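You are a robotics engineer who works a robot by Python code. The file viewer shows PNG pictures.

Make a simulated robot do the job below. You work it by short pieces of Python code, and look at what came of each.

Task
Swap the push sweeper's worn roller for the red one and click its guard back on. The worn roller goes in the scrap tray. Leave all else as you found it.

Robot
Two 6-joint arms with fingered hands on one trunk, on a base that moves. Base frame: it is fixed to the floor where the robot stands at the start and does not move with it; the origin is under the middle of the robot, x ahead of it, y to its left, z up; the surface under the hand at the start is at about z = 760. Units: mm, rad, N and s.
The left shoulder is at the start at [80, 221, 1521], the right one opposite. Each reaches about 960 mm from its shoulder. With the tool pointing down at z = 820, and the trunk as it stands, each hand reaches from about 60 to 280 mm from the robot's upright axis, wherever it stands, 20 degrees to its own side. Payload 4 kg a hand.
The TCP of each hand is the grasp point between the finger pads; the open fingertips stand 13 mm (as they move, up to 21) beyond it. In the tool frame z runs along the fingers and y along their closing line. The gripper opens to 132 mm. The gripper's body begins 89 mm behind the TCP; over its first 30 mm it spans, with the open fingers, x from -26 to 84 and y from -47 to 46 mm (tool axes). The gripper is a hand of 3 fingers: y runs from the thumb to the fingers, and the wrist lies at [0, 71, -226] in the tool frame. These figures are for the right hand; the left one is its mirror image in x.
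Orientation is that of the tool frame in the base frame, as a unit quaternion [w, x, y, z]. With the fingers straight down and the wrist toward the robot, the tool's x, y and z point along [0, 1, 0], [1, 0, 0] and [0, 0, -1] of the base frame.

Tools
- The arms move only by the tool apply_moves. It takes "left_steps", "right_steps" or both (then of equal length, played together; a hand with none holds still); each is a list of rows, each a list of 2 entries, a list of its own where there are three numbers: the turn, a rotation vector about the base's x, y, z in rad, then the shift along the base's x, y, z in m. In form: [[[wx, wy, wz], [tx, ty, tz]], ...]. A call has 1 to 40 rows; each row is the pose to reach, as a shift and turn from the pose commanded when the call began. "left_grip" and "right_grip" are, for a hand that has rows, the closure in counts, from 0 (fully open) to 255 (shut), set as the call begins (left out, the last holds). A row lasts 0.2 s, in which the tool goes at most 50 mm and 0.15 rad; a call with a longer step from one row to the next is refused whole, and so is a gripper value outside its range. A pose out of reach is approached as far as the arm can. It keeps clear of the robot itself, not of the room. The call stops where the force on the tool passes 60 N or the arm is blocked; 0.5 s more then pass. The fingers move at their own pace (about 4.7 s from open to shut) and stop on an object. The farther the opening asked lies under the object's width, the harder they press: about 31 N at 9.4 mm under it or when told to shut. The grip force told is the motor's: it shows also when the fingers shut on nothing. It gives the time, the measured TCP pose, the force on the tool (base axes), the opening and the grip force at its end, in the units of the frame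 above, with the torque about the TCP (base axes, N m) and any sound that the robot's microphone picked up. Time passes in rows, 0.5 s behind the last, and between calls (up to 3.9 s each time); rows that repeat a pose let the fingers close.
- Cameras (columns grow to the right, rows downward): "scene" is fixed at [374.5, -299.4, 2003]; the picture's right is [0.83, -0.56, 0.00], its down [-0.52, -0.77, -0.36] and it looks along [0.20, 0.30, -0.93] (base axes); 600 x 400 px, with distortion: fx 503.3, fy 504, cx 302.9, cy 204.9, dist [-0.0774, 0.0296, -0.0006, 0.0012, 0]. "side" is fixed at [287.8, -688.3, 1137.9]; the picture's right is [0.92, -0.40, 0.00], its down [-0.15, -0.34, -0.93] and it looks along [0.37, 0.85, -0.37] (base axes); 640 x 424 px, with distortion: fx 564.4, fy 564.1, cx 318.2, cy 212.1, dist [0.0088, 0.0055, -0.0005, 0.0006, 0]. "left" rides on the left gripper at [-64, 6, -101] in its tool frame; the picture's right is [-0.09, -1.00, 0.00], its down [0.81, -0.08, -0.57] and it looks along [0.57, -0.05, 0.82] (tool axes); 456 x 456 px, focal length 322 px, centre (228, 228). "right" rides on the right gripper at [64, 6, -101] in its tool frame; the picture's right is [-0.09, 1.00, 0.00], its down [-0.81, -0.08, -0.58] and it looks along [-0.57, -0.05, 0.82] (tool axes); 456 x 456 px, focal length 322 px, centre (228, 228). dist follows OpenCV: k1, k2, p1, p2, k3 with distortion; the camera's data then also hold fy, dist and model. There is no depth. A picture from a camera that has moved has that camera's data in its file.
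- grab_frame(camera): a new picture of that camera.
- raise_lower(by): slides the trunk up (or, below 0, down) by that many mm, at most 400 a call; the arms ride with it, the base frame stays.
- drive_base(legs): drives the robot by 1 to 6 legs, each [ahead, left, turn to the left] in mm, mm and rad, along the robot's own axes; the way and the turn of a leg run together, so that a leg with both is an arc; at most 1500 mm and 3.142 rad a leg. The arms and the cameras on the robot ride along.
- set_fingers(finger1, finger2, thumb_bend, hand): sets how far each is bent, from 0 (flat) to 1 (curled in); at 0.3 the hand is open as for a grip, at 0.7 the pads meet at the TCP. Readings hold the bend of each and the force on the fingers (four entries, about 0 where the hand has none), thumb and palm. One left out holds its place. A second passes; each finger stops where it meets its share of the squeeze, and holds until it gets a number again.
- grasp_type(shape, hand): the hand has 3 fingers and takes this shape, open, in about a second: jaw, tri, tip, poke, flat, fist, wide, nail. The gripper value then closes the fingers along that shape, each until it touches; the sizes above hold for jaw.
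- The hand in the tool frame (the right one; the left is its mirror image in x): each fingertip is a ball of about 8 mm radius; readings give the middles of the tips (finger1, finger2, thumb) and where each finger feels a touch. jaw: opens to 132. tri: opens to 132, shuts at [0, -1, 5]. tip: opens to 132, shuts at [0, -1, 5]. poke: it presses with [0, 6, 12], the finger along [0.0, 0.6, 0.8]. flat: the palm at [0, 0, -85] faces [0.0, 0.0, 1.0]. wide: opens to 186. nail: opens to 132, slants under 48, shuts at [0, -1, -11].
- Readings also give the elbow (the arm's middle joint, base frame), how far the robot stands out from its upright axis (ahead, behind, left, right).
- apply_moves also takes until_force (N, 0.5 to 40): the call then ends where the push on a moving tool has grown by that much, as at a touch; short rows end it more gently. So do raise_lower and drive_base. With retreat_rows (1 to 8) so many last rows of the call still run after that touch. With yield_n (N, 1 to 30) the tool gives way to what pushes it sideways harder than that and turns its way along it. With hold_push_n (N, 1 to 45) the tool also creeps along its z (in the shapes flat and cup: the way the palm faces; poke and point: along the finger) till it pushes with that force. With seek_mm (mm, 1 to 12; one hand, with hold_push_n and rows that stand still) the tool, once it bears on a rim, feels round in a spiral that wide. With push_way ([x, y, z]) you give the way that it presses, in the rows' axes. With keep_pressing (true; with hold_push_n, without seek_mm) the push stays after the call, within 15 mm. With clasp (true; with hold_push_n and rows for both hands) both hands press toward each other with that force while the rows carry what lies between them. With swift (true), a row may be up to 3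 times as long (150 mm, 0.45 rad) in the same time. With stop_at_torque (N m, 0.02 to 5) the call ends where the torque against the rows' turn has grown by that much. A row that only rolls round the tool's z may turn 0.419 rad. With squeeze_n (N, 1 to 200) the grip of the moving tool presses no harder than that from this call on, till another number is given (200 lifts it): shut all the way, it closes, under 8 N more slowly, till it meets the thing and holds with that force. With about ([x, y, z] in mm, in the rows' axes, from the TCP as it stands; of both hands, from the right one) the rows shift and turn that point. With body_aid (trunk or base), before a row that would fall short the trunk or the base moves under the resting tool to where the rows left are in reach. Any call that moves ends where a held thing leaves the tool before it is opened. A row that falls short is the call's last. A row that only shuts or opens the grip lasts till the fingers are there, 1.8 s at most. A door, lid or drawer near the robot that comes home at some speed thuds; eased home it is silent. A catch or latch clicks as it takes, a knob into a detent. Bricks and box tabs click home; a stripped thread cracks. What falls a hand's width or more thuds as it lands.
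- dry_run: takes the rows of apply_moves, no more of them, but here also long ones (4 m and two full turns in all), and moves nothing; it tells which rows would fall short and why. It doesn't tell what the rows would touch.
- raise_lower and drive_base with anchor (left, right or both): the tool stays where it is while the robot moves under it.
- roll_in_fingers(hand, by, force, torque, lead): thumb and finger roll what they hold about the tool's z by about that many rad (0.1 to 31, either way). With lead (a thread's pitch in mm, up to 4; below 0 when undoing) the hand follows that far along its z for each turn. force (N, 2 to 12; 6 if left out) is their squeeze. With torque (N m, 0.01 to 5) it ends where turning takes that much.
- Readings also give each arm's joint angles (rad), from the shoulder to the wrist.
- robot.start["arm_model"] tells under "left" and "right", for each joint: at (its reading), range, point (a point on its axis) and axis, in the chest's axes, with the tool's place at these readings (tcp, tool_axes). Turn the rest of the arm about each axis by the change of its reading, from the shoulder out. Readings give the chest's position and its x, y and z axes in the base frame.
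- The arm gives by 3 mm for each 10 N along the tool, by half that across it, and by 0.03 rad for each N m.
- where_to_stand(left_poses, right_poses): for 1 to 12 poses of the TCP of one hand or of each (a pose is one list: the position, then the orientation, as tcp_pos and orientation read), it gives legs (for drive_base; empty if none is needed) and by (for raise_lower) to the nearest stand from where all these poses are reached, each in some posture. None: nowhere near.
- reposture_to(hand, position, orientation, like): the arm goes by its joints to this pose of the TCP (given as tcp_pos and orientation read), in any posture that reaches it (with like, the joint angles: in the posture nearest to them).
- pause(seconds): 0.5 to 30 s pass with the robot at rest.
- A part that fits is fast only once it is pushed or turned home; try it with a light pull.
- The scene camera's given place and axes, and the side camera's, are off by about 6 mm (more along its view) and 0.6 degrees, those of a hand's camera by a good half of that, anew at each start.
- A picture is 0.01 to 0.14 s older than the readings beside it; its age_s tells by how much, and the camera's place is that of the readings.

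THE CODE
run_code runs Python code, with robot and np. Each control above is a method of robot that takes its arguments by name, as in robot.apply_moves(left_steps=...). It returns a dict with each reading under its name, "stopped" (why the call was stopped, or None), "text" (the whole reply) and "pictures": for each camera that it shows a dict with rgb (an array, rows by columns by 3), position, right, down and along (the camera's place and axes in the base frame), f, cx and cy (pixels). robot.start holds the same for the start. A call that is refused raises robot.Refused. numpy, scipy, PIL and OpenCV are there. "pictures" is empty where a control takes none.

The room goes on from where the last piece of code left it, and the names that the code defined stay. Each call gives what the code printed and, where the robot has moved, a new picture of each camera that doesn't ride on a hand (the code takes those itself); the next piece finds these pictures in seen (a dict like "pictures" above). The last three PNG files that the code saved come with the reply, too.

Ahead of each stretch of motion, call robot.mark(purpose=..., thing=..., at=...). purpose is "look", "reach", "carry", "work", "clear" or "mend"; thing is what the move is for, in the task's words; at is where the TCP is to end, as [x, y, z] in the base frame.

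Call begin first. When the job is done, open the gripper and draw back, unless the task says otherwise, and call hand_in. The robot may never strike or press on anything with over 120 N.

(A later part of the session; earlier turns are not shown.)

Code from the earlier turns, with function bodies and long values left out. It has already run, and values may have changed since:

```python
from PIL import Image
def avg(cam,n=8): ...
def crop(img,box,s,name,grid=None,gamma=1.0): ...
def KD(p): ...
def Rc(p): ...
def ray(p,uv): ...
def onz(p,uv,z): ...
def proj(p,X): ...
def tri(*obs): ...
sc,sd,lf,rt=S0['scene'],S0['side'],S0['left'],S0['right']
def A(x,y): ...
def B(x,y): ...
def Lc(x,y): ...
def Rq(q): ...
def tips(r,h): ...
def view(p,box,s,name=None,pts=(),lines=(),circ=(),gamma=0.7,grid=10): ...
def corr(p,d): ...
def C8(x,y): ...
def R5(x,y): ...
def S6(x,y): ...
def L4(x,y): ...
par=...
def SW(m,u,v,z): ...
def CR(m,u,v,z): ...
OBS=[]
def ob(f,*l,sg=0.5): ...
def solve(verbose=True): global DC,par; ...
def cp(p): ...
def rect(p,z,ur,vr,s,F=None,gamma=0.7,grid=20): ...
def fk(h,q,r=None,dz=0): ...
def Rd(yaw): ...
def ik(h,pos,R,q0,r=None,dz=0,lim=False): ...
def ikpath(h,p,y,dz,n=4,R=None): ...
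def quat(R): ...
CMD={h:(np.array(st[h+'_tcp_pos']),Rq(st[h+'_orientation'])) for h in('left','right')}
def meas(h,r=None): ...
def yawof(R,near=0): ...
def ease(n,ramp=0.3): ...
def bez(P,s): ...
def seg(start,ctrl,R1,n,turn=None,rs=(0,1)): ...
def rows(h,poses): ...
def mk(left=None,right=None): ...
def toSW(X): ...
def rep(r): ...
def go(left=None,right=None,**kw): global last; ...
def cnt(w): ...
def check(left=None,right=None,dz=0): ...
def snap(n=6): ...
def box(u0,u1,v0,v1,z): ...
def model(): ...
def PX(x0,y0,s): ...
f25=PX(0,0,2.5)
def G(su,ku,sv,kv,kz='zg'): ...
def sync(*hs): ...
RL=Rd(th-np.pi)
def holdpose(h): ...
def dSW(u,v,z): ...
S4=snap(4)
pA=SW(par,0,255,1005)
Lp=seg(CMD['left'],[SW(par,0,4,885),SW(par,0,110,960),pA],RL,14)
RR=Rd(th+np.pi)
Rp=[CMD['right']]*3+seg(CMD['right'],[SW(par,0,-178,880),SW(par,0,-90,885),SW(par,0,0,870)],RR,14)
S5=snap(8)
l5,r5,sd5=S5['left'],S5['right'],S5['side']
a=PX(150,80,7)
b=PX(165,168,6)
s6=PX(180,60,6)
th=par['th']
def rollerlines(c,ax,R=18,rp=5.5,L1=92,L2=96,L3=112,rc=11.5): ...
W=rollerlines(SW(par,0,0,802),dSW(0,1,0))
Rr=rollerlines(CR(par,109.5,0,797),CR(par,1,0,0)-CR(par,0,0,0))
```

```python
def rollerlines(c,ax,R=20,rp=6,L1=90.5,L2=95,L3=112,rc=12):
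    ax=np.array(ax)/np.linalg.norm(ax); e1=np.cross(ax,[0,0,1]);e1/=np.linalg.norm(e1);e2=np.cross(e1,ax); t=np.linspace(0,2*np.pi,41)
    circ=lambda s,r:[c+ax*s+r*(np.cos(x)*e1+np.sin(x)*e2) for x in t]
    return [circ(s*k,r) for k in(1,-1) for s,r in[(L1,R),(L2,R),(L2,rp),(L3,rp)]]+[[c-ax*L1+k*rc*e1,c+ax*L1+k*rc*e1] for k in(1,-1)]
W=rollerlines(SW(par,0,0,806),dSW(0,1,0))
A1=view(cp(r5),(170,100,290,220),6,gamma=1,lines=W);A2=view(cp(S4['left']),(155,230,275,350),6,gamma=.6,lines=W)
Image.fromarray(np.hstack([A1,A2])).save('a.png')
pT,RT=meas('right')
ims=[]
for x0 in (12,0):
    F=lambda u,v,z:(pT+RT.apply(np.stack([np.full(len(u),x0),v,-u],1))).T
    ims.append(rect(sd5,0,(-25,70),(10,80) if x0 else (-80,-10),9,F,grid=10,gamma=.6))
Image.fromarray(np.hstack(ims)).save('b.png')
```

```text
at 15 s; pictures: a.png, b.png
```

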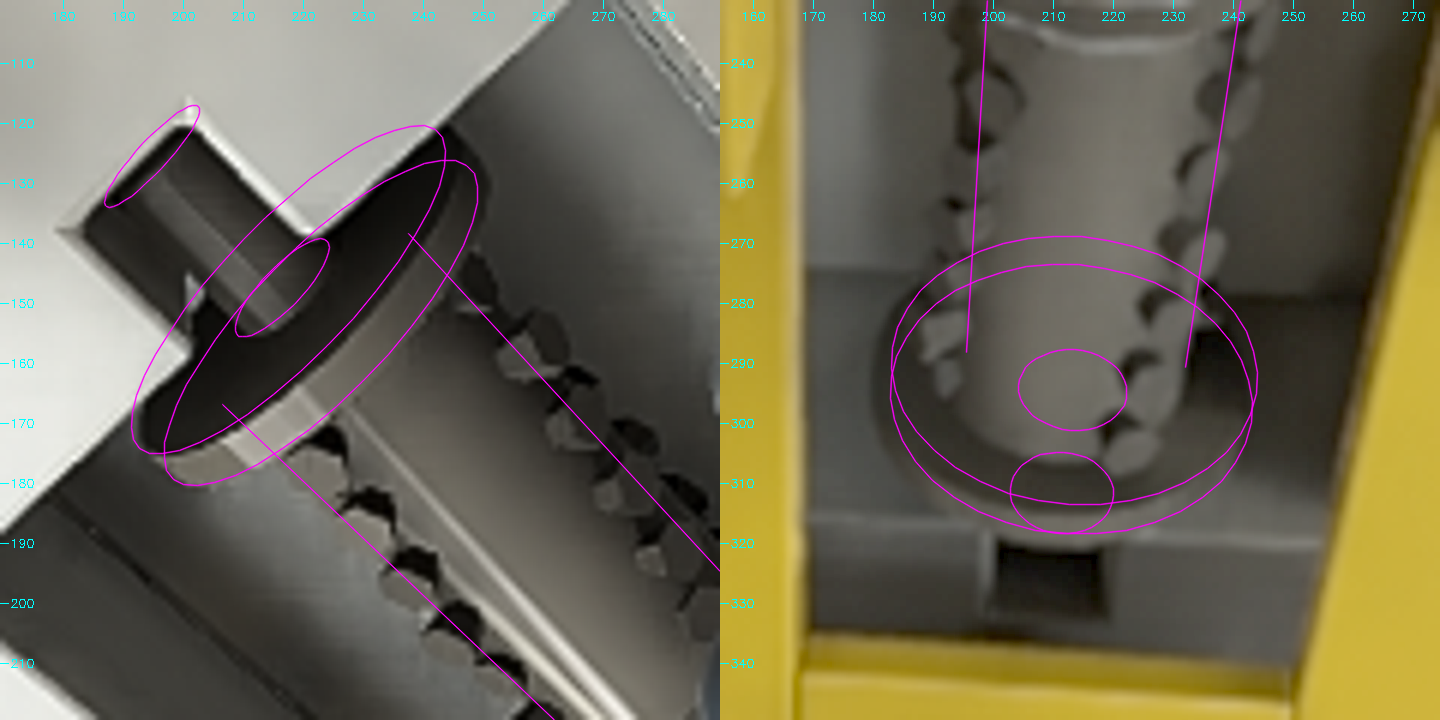

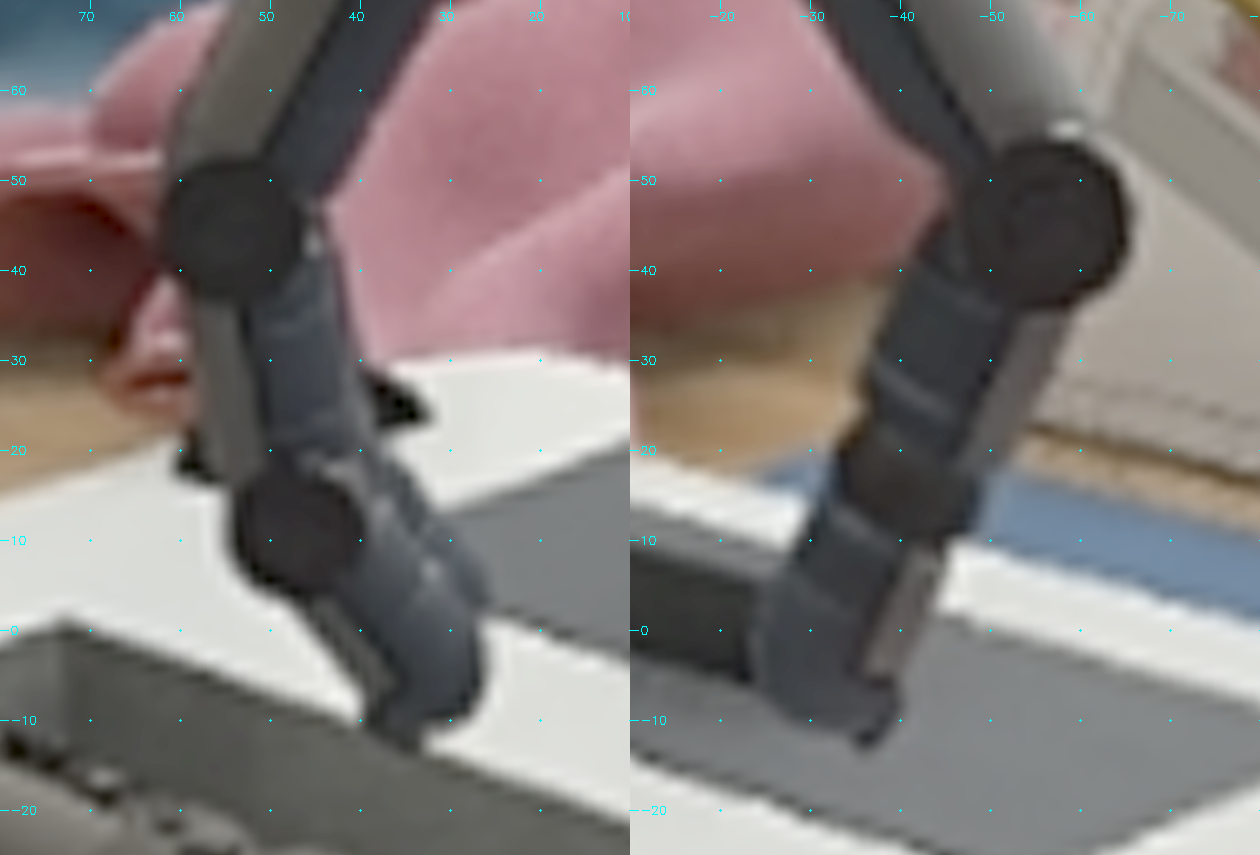

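```python
RR=Rd(th+np.pi); RL=Rd(th-np.pi)
pA=SW(par,20,255,1005); RA=Rd(th-np.pi+0.55)
Lp=seg(CMD['left'],[pA],RA,7)
Rp=[CMD['right']]*1+seg(CMD['right'],[SW(par,-1,-30,868),SW(par,-1,0,848)],RR,8)
check(Lp,Rp)
```

```text
left min margin 0.01 at 0 err 0.0 max step [15.54, 0.1] q end [ 0.28  0.02  0.    1.91 -0.36 -1.33 -2.61]
right min margin 0.5 at 8 err 0.0 max step [16.567, 0.104] q end [-0.69  0.44  0.    0.87 -0.41 -0.7  -2.5 ]
arm-arm dist [256, 263, 263, 262, 264, 265, 261, 257, 257]
every row is in reach
left fingertips at the last pose, as now bent (base frame): [[460.0, 363.0, 1001.0], [478.0, 347.0, 1001.0], [514.0, 406.0, 1004.0]]
right fingertips at the last pose, as now bent (base frame): [[514.0, 109.0, 844.0], [508.0, 132.0, 843.0], [573.0, 139.0, 845.0]]
at 15 s; pictures: scene, side
```

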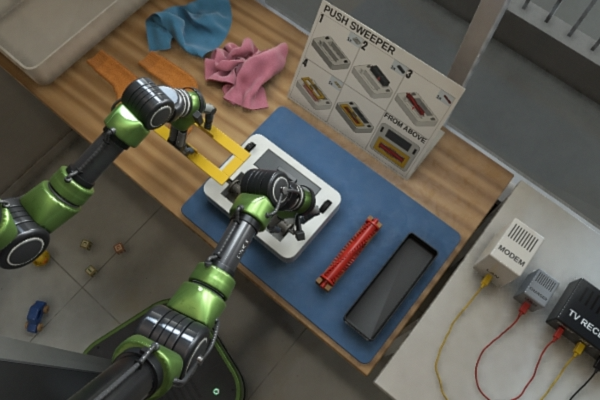

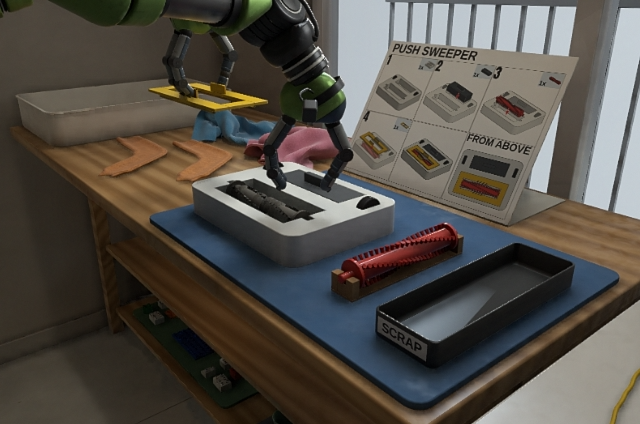

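```python
Rp=[CMD['right']]*1+seg(CMD['right'],[SW(par,0,-20,868),SW(par,0,0,842)],RR,8)
robot.mark(purpose='reach',thing="the worn roller",at=[float(x) for x in SW(par,0,0,815)])
r=go(Lp,Rp,right_grip=cnt(36))
print(toSW(tips(r,'right')))
S6=snap(6)
def well():
    m=par; return [box(-m['ca'],m['ca'],-m['cb'],m['cb'],m['zb']),box(-m['sa'],m['sa'],m['cb'],m['sb'],m['zb']),box(-m['sa'],m['sa'],-m['cb'],-m['sb'],m['zb']),model()[-1]]
_=view(cp(S6['right']),(0,0,456,456),2.5,'a.png',grid=50,gamma=.9,lines=well()+rollerlines(SW(par,-0.7,0,807),dSW(0,1,0)))
```

```text
t 17.5 stopped: None {'left_touch': [[-10.4, 27.6, 4.9], [12.1, 27.9, 4.9], [0.0, -30.6, 2.2]], "left joints allow a turn about the tool's z of": [0.349, -1.222], "right joints allow a turn about the tool's z of": [0.873, -0.175]} chest [2.7, 2.1, 1519.6]
left [ 491.2  380.1 1006.5] SW [  21.65  254.09 1006.5 ] yaw-th -2.588 z [0.0021, 0.0056] F [-0.8, -0.1, -0.7] T [0.0, 0.02, 0.01] w 52.3 gf 31.0 [15.7, 15.7, 0.1, 0.1, 31.3, 0.0] tips [[-11.7, 32.8, 5.1], [12.4, 33.1, 4.7], [-0.7, -34.8, 3.3]]
right [543.4 129.6 843. ] SW [  0.73  -0.93 843.  ] yaw-th 3.138 z [0.0016, -0.0012] F [0.6, -0.4, 0.3] T [0.01, -0.01, 0.03] w 35.8 gf 0.1 [0.0, 0.0, 0.0, 0.0, 0.0, 0.1] tips [[12.2, 25.7, 4.4], [-12.0, 25.6, 5.0], [0.2, -26.6, 4.1]]
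['left_touch: [[-10.4, 27.6, 4.9], [12.1, 27.9, 4.9], [0.0, -30.6, 2.2]]', "left joints allow a turn about the tool's z of: [0.349, -1.222]", "right joints allow a turn about the tool's z of: [0.873, -0.175]"]
[[-25.01 -13.05 838.59]
 [-24.83  11.15 837.95]
 [ 27.33  -1.23 838.93]]
at 18 s; pictures: scene, side, a.png
```

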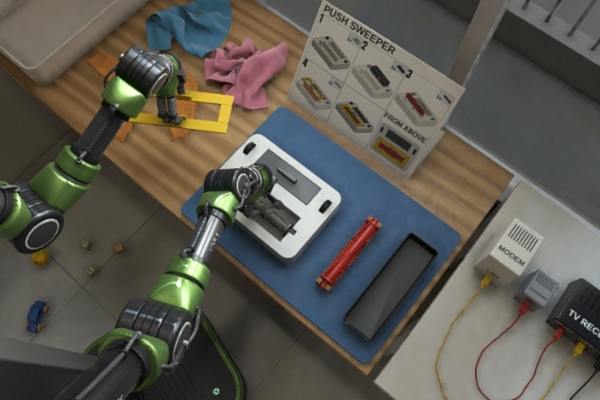

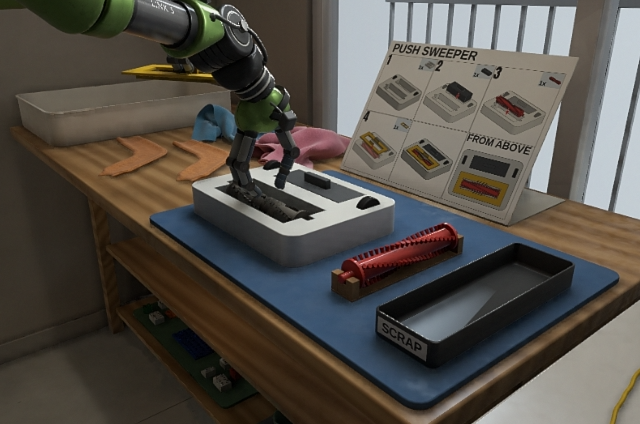

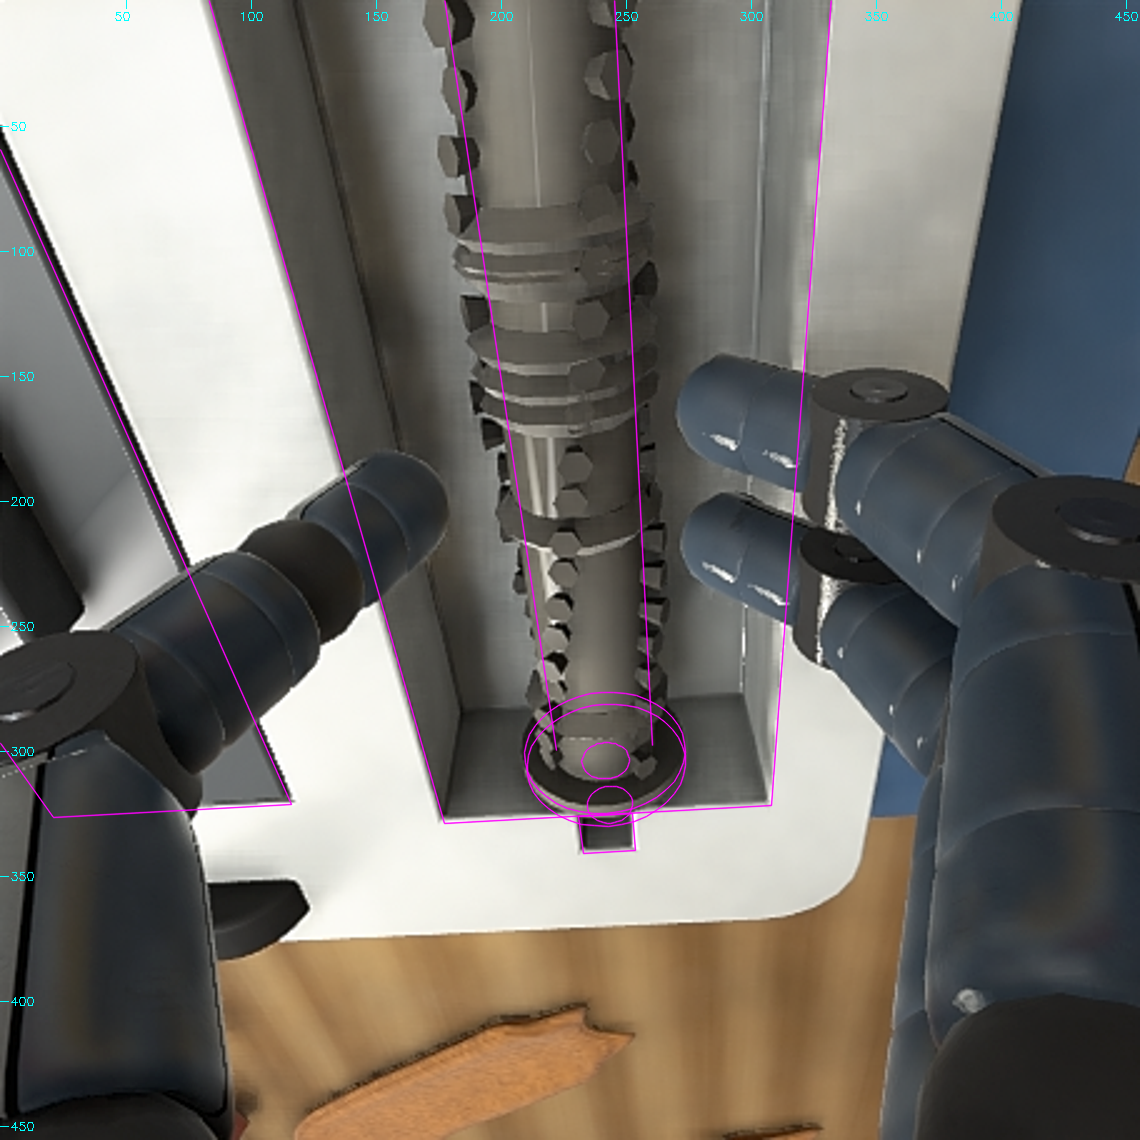

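```python
r=go(right=seg(CMD['right'],[SW(par,0,0,816.5)],RR,7,),until_force=3)
print(toSW(tips(r,'right')))
S7=snap(4)
_=view(cp(S7['right']),(0,0,456,456),2,'a.png',grid=50,gamma=.9)
_=view(cp(S7['side']),(200,150,340,240),8,'b.png')
```

```text
t 19.7 stopped: stopped in row 7 (right hand): the force on the tool changed by as much as was asked; the commanded pose now lies on the row's line, as far along as the tool got {'left_touch': [[-11.3, 27.7, 4.9], [12.0, 28.1, 4.6], [0.6, -29.7, 2.9]], 'right_touch': [[11.6, 27.1, 5.4], [-11.4, 31.8, 3.6], [-0.3, -19.4, 8.4]], "right joints allow a turn about the tool's z of": [0.524, -0.175], 'stopped in row 7 (right hand)': "the force on the tool changed by as much as was asked; the commanded pose now lies on the row's line, as far along as the tool got"} chest [2.6, 1.5, 1520.1]
left [ 491.3  380.4 1006.4] SW [  21.83  254.35 1006.4 ] yaw-th -2.588 z [0.0014, 0.0037] F [-0.4, 0.0, -0.1] T [0.02, 0.01, 0.0] w 52.3 gf 30.9 [15.7, 15.7, 0.1, 0.1, 31.3, 0.0] tips [[-11.7, 32.8, 5.1], [12.4, 33.1, 4.7], [-0.7, -34.8, 3.3]]
right [542.4 130.9 818.7] SW [  0.13   0.6  818.7 ] yaw-th 3.144 z [-0.0012, -0.0016] F [0.3, 0.0, 0.0] T [-0.01, 0.0, -0.04] w 35.7 gf 0.0 [0.8, 1.2, 0.0, 0.1, 0.3, 0.1] tips [[12.2, 25.7, 4.4], [-12.0, 25.6, 5.0], [0.2, -26.6, 4.1]]
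['left_touch: [[-11.3, 27.7, 4.9], [12.0, 28.1, 4.6], [0.6, -29.7, 2.9]]', 'right_touch: [[11.6, 27.1, 5.4], [-11.4, 31.8, 3.6], [-0.3, -19.4, 8.4]]', "right joints allow a turn about the tool's z of: [0.524, -0.175]", "stopped in row 7 (right hand): the force on the tool changed by as much as was asked; the commanded pose now lies on the row's line, as far along as the tool got"]
[[-25.55 -11.66 814.36]
 [-25.5   12.54 813.73]
 [ 26.73   0.45 814.56]]
at 20 s; pictures: scene, side, a.png, b.png
```

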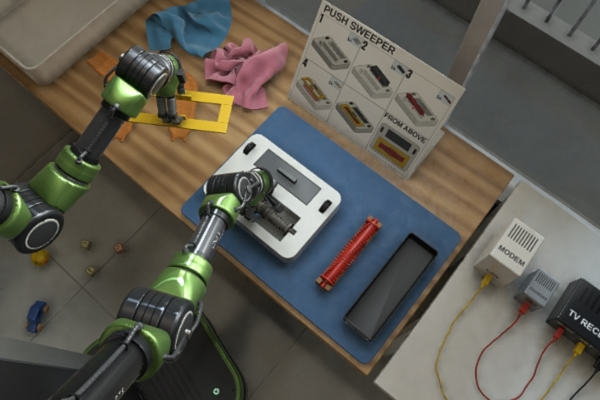

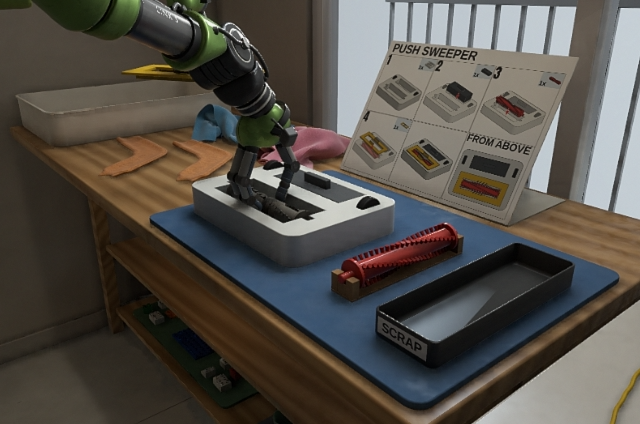

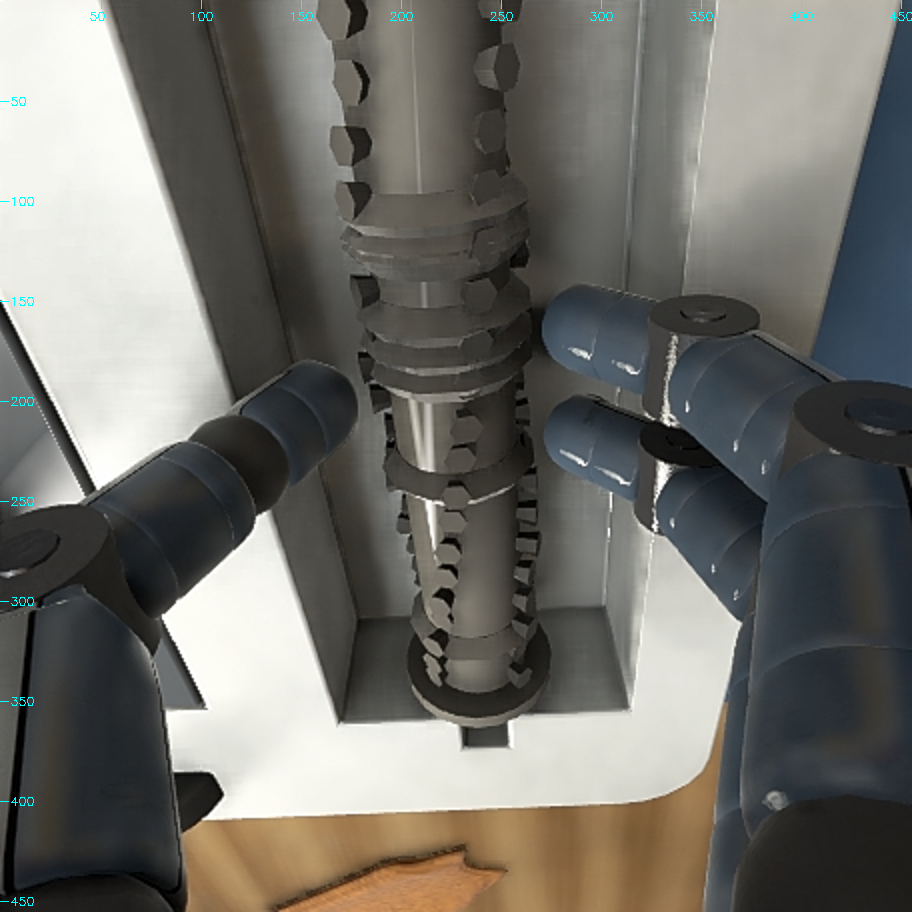

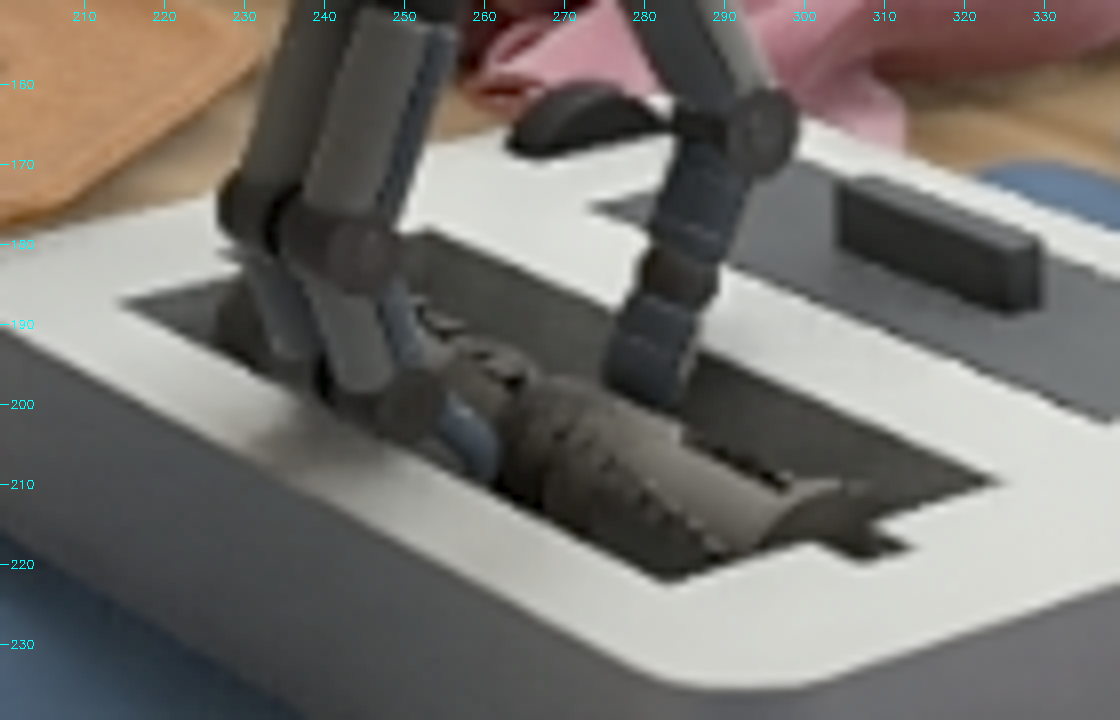

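```python
pg=SW(par,0,0.3,816.8)
Rp=seg(CMD['right'],[pg],RR,2); Rp+=[Rp[-1]]*2
r=go(right=Rp,right_grip=255,squeeze_n=15)
print(toSW(tips(r,'right')))
S8=snap(4)
_=view(cp(S8['right']),(0,0,456,456),2,'a.png',grid=50,gamma=.9)
```

```text
t 20.7 stopped: None {'left_mean force': [0.13, -0.14, -0.51], 'left_touch': [[-11.3, 28.7, 5.9], [12.1, 28.0, 5.2], [-0.2, -29.6, 2.7]], 'right_mean force': [0.93, 0.51, 2.8], 'right_touch': [[11.6, 18.3, 7.3], [-11.4, 20.3, 5.2], [-0.6, -17.8, 5.9]], "right joints allow a turn about the tool's z of": [0.524, -0.175]} chest [2.4, 1.2, 1520.1]
left [ 491.1  380.2 1006.4] SW [  21.59  254.22 1006.4 ] yaw-th -2.588 z [0.0014, 0.0037] F [-0.4, 0.2, 0.1] T [0.0, 0.0, 0.01] w 52.3 gf 31.5 [15.7, 15.7, 0.0, 0.0, 31.4, 0.0] tips [[-11.7, 32.8, 5.1], [12.4, 33.1, 4.7], [-0.7, -34.8, 3.3]]
right [542.9 131.8 819.2] SW [  0.87   1.32 819.2 ] yaw-th 3.144 z [-0.0012, -0.0016] F [0.6, 0.7, 2.4] T [-0.01, 0.01, 0.02] w 34.6 gf 15.3 [6.2, 6.5, 0.1, 0.0, 12.6, 0.0] tips [[12.6, 25.3, 5.3], [-12.2, 23.5, 4.9], [1.4, -23.2, 2.6]]
['left_mean force: [0.13, -0.14, -0.51]', 'left_touch: [[-11.3, 28.7, 5.9], [12.1, 28.0, 5.2], [-0.2, -29.6, 2.7]]', 'right_mean force: [0.93, 0.51, 2.8]', 'right_touch: [[11.6, 18.3, 7.3], [-11.4, 20.3, 5.2], [-0.6, -17.8, 5.9]]', "right joints allow a turn about the tool's z of: [0.524, -0.175]"]
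[[-24.41 -11.34 813.96]
 [-22.66  13.47 814.32]
 [ 24.07  -0.04 816.56]]
at 21 s; pictures: scene, side, a.png
```

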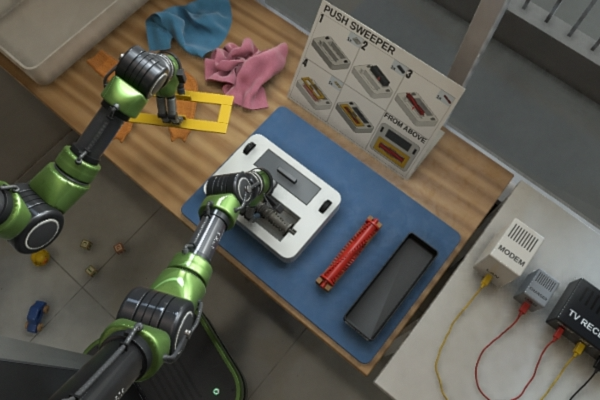

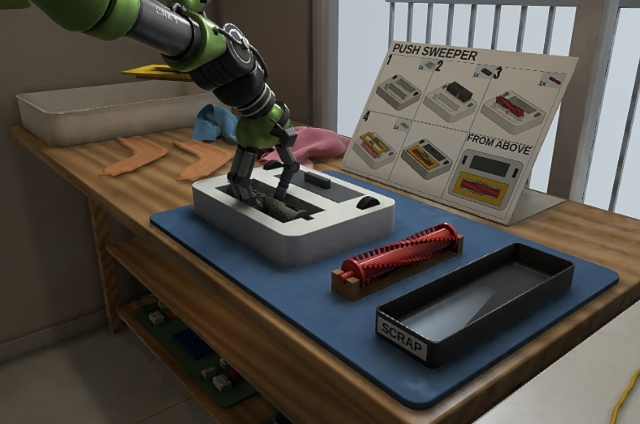

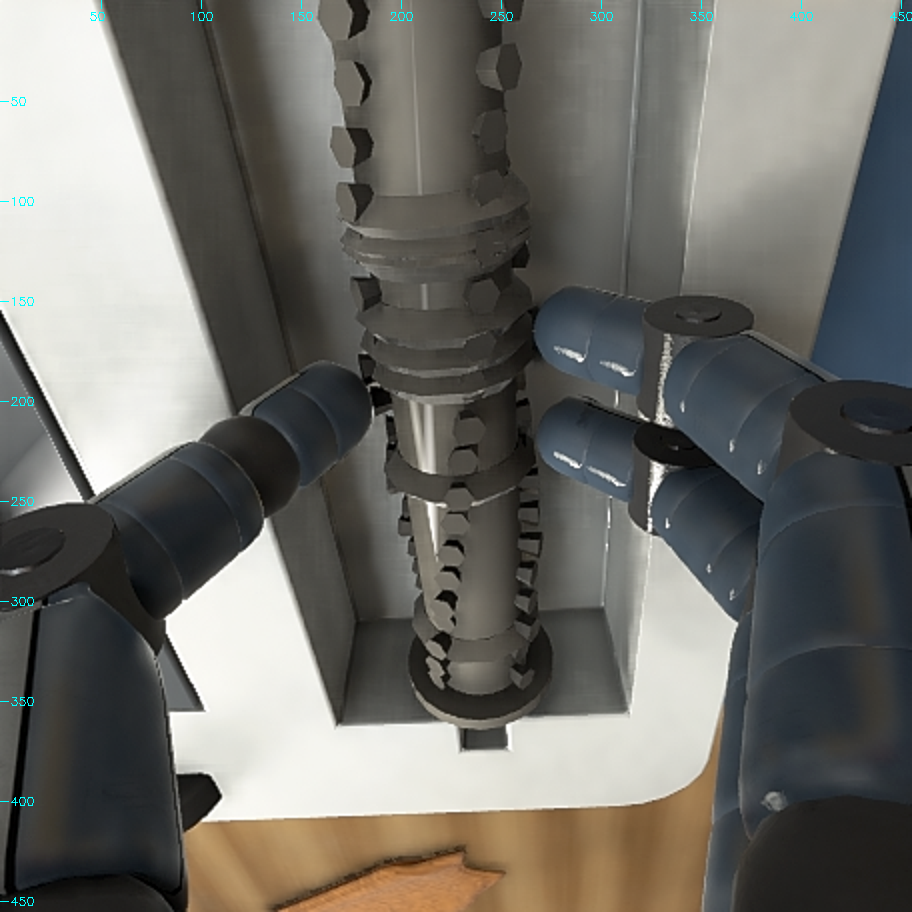

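```python
p1=SW(par,0,0.3,843)
robot.mark(purpose='carry',thing="the worn roller",at=[float(x) for x in SW(par,45,-374,806)])
r=go(right=seg(CMD['right'],[p1],RR,6))
S9=snap(4)
_=view(cp(S9['right']),(0,0,456,456),2,'a.png',grid=50,gamma=.9)
_=view(cp(S9['side']),(200,140,340,240),8,'b.png')
_=view(cp(S9['side']),(365,230,590,375),6,'c.png',gamma=.6)
```

```text
t 22.3 stopped: None {'left_touch': [[-11.0, 28.3, 5.4], [12.4, 28.4, 4.6], [0.0, -30.0, 3.0]], 'right_touch': [[12.1, 19.1, 6.3], [-11.7, 18.9, 7.3], [-0.4, -18.2, 6.1]], "right joints allow a turn about the tool's z of": [0.873, -0.175]} chest [2.5, 1.2, 1520.1]
left [ 491.2  380.1 1006.5] SW [  21.65  254.09 1006.5 ] yaw-th -2.588 z [0.0021, 0.0056] F [0.6, 0.6, 0.2] T [-0.01, 0.01, -0.01] w 52.3 gf 31.2 [15.7, 15.7, 0.0, 0.0, 31.3, 0.1] tips [[-11.7, 32.8, 5.1], [12.4, 33.1, 4.7], [-0.7, -34.8, 3.3]]
right [542.4 127.4 844.9] SW [ -0.86  -2.76 844.9 ] yaw-th 3.144 z [-0.0012, -0.0016] F [0.4, 0.4, -0.2] T [-0.03, 0.04, -0.02] w 34.3 gf 14.6 [5.7, 6.1, 0.0, 0.1, 11.5, 0.1] tips [[12.4, 23.2, 5.5], [-12.2, 23.5, 4.9], [1.4, -23.2, 2.6]]
['left_touch: [[-11.0, 28.3, 5.4], [12.4, 28.4, 4.6], [0.0, -30.0, 3.0]]', 'right_touch: [[12.1, 19.1, 6.3], [-11.7, 18.9, 7.3], [-0.4, -18.2, 6.1]]', "right joints allow a turn about the tool's z of: [0.873, -0.175]"]
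at 22 s; pictures: scene, side, a.png, b.png, c.png
```

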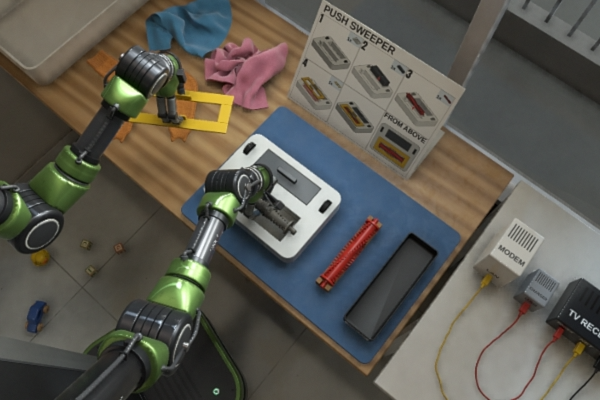

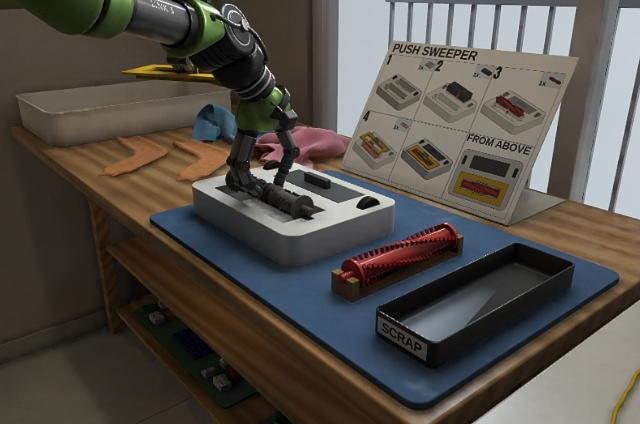

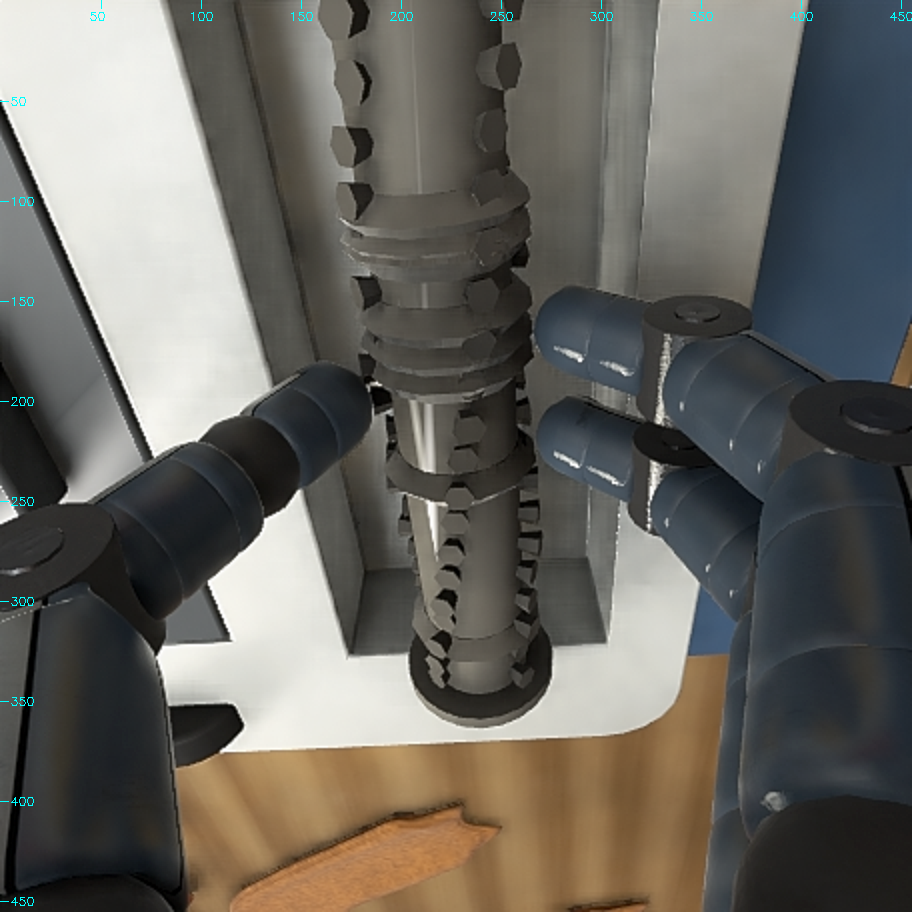

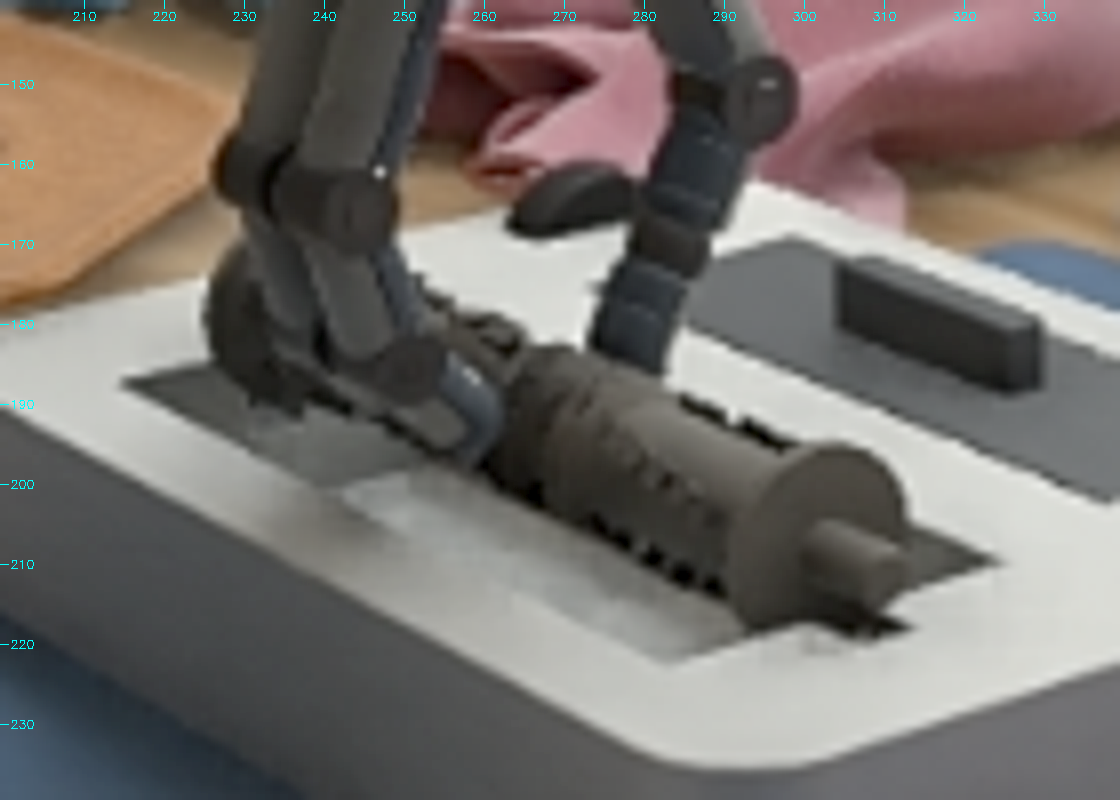

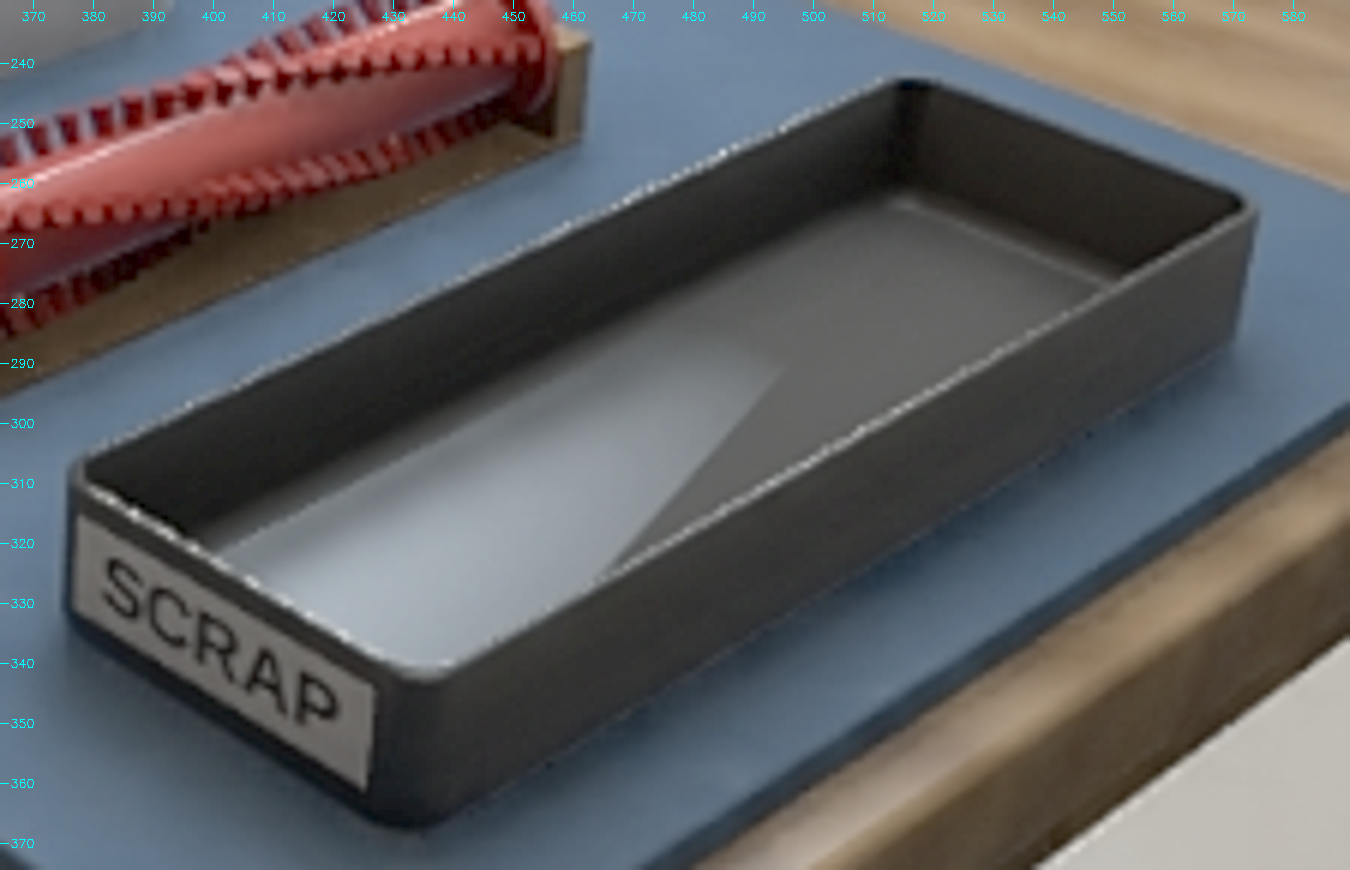

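```python
t6=PX(365,230,6); S6f=PX(300,195,6)
for n,a_,b_ in [('near-left',S6f(258,750),t6(58,472)),('near-right',S6f(420,882),t6(415,684)),('far-right',S6f(831,347),t6(1268,204)),('far-left',S6f(667,222),t6(906,72))]:
    X,e=tri((cp(sc),a_),(cp(S9['side']),b_)); print(n,toSW(X),e)
print(toSW(onz(cp(S9['side']),t6(412,838),770)))
Image.fromarray(np.hstack([rect(S9['scene'],802,(-100,210),(-440,-310),3),rect(S9['side'],802,(-100,210),(-440,-310),3),rect(rt,802,(-100,210),(-440,-310),3)])).save('a.png')
RT_=Rd(th+np.pi/2)
pT1=SW(par,45,-374,965)
Rp=seg(CMD['right'],[SW(par,0,0,950),SW(par,20,-200,965),pT1],RT_,18,rs=(0.08,1))
check(None,Rp)
for dz in(-110,-130,-150): print(dz,ikpath('right',SW(par,45,-374,803),th+np.pi/2,dz),ikpath('right',CR(par,110,0,803),th+np.pi/2,dz))
```

```text
near-left [ -90.   -337.08  807.34] [1.0, 1.0]
near-right [ -88.86 -418.49  804.34] [2.4, 2.4]
far-right [ 191.87 -420.56  803.56] [1.2, 1.2]
far-left [ 191.74 -334.72  804.39] [0.4, 0.4]
[ -82.19 -418.6   770.  ]
left min margin 0.39 at 0 err 0.0 max step [0.0, 0.0] q end [ 0.29  0.02  0.    1.91 -0.36 -1.32 -2.61]
right min margin 0.43 at 2 err 0.0 max step [30.342, 0.121] q end [-0.12  0.66  0.    0.86 -0.69 -1.42 -1.66]
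arm-arm dist [257, 252, 250, 251, 260, 276, 295, 315, 338, 361, 385, 411, 430, 443, 455, 466, 473, 476]
every row is in reach
right fingertips at the last pose, as now bent (base frame): [[673.0, -197.0, 961.0], [696.0, -190.0, 961.0], [699.0, -240.0, 963.0]]
-110 (array([-0.12,  0.72,  0.  ,  0.6 , -0.73, -1.27, -1.53]), 0.0, 0.56) (array([-0.34,  0.73,  0.  ,  0.58, -0.71, -1.4 , -1.36]), 0.0, 0.55)
-130 (array([-0.12,  0.68,  0.  ,  0.73, -0.71, -1.34, -1.59]), 0.0, 0.67) (array([-0.34,  0.69,  0.  ,  0.72, -0.7 , -1.47, -1.42]), 0.0, 0.53)
-150 (array([-0.12,  0.66,  0.  ,  0.83, -0.7 , -1.4 , -1.64]), 0.0, 0.61) (array([-0.34,  0.66,  0.  ,  0.82, -0.7 , -1.53, -1.47]), 0.0, 0.47)
at 22 s; pictures: scene, side, a.png
```

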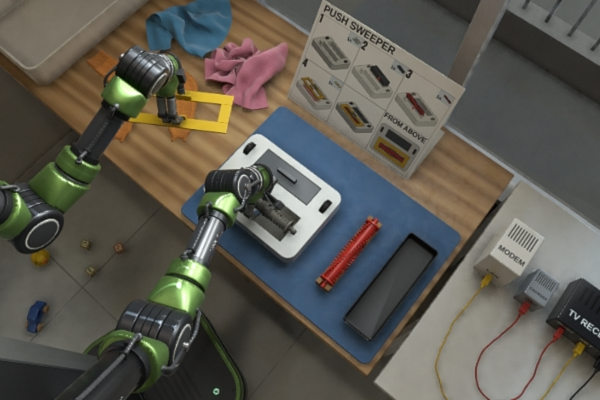

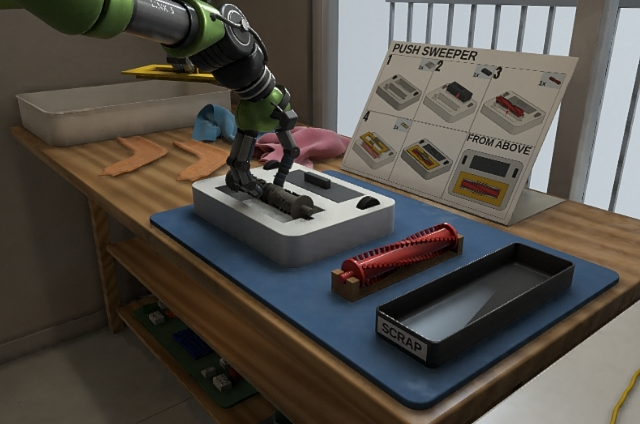

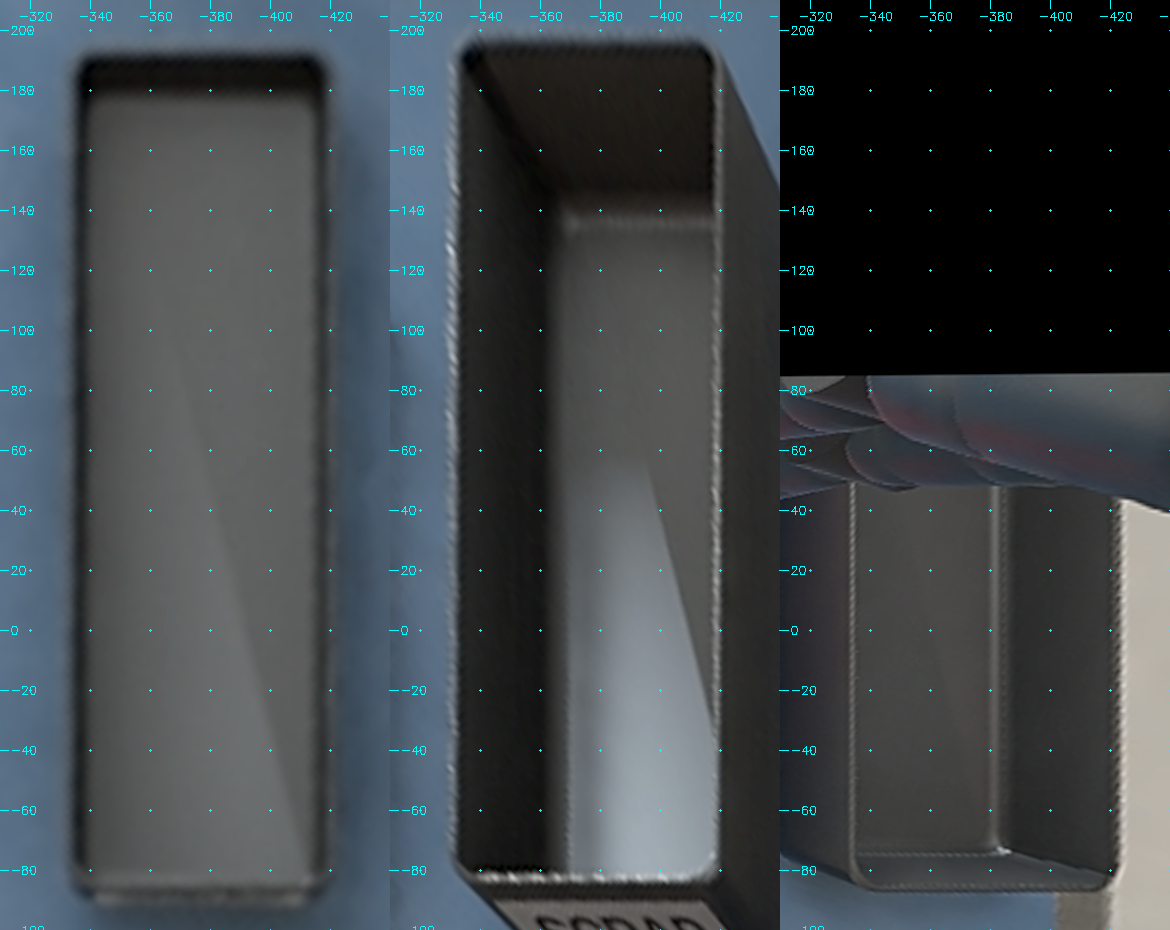

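```python
pT1=SW(par,50,-378,962)
Rp=seg(CMD['right'],[SW(par,0,0,950),SW(par,20,-200,962),pT1],RT_,18,rs=(0.08,1))
d=robot.dry_run(**mk(None,Rp))['text']; print(d)
assert d.startswith('every row')
robot.mark(purpose='carry',thing="the worn roller",at=[float(x) for x in SW(par,50,-378,805)])
r=go(right=Rp)
if not r['stopped'] and r['right_grip_width']>30:
    r=robot.raise_lower(by=-122); last=r; rep(r)
    for h in CMD: CMD[h]=(CMD[h][0]+[0,0,-122],CMD[h][1])
S10=snap(6)
_=view(cp(S10['right']),(0,0,456,456),2.5,'a.png',grid=50,gamma=.7,lines=[box(-87,192,-420,-334,804.5)]+rollerlines(CR(par,110,0,797),CR(par,1,0,0)-CR(par,0,0,0)))
_=view(cp(S10['left']),(0,0,456,456),2,'b.png',grid=50,gamma=.8,lines=well())
```

```text
every row is in reach
right fingertips at the last pose, as now bent (base frame): [[679.0, -199.0, 958.0], [702.0, -193.0, 958.0], [705.0, -242.0, 960.0]]
t 26.4 stopped: None {'left_touch': [[-10.8, 28.4, 4.7], [12.7, 28.4, 5.5], [0.0, -30.2, 3.1]], 'right_touch': [[12.1, 19.1, 6.8], [-11.6, 18.8, 7.4], [-0.5, -19.4, 6.2]], "right joints allow a turn about the tool's z of": [0.524, -1.047]} chest [4.9, 0.2, 1519.0]
left [ 490.4  379.8 1006.3] SW [  20.8   254.03 1006.3 ] yaw-th -2.588 z [0.0021, 0.0056] F [0.1, 0.8, -0.3] T [-0.01, -0.01, 0.0] w 52.3 gf 31.1 [15.7, 15.5, 0.0, 0.0, 31.1, 0.1] tips [[-11.7, 32.8, 5.1], [12.4, 33.1, 4.7], [-0.7, -34.8, 3.3]]
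right [ 698.2 -218.8  963.1] SW [  50.45 -378.92  963.1 ] yaw-th 1.572 z [-0.004, -0.0006] F [-0.4, -0.1, -1.4] T [0.01, -0.03, 0.0] w 34.4 gf 15.2 [5.8, 6.0, 0.0, 0.0, 11.5, 0.0] tips [[12.4, 23.2, 5.5], [-12.2, 23.5, 4.9], [1.4, -23.2, 2.6]]
['left_touch: [[-10.8, 28.4, 4.7], [12.7, 28.4, 5.5], [0.0, -30.2, 3.1]]', 'right_touch: [[12.1, 19.1, 6.8], [-11.6, 18.8, 7.4], [-0.5, -19.4, 6.2]]', "right joints allow a turn about the tool's z of: [0.524, -1.047]"]
t 28.5 stopped: None {'left_touch': [[-11.1, 28.3, 4.1], [11.5, 28.2, 4.5], [0.1, -30.9, 2.9]], 'right_touch': [[12.1, 19.9, 6.5], [-10.9, 19.2, 6.8], [0.1, -19.5, 5.9]]} chest [3.8, 0.1, 1397.5]
left [490.2 379.3 883.1] SW [ 20.47 253.61 883.1 ] yaw-th -2.588 z [0.0021, 0.0056] F [-0.3, 0.4, -0.6] T [0.0, -0.02, -0.01] w 52.3 gf 31.6 [15.6, 15.5, 0.0, 0.1, 31.1, 0.0] tips [[-11.7, 32.8, 5.1], [12.4, 33.1, 4.7], [-0.7, -34.8, 3.3]]
right [ 697.9 -219.4  840.9] SW [  49.99 -379.41  840.9 ] yaw-th 1.572 z [-0.004, -0.0006] F [0.6, -0.7, -0.4] T [-0.03, -0.03, -0.03] w 34.4 gf 15.3 [5.9, 5.9, 0.1, 0.0, 11.6, 0.1] tips [[12.4, 23.2, 5.5], [-12.2, 23.5, 4.9], [1.4, -23.2, 2.6]]
['left_touch: [[-11.1, 28.3, 4.1], [11.5, 28.2, 4.5], [0.1, -30.9, 2.9]]', 'right_touch: [[12.1, 19.9, 6.5], [-10.9, 19.2, 6.8], [0.1, -19.5, 5.9]]']
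at 28 s; pictures: scene, side, a.png, b.png
```

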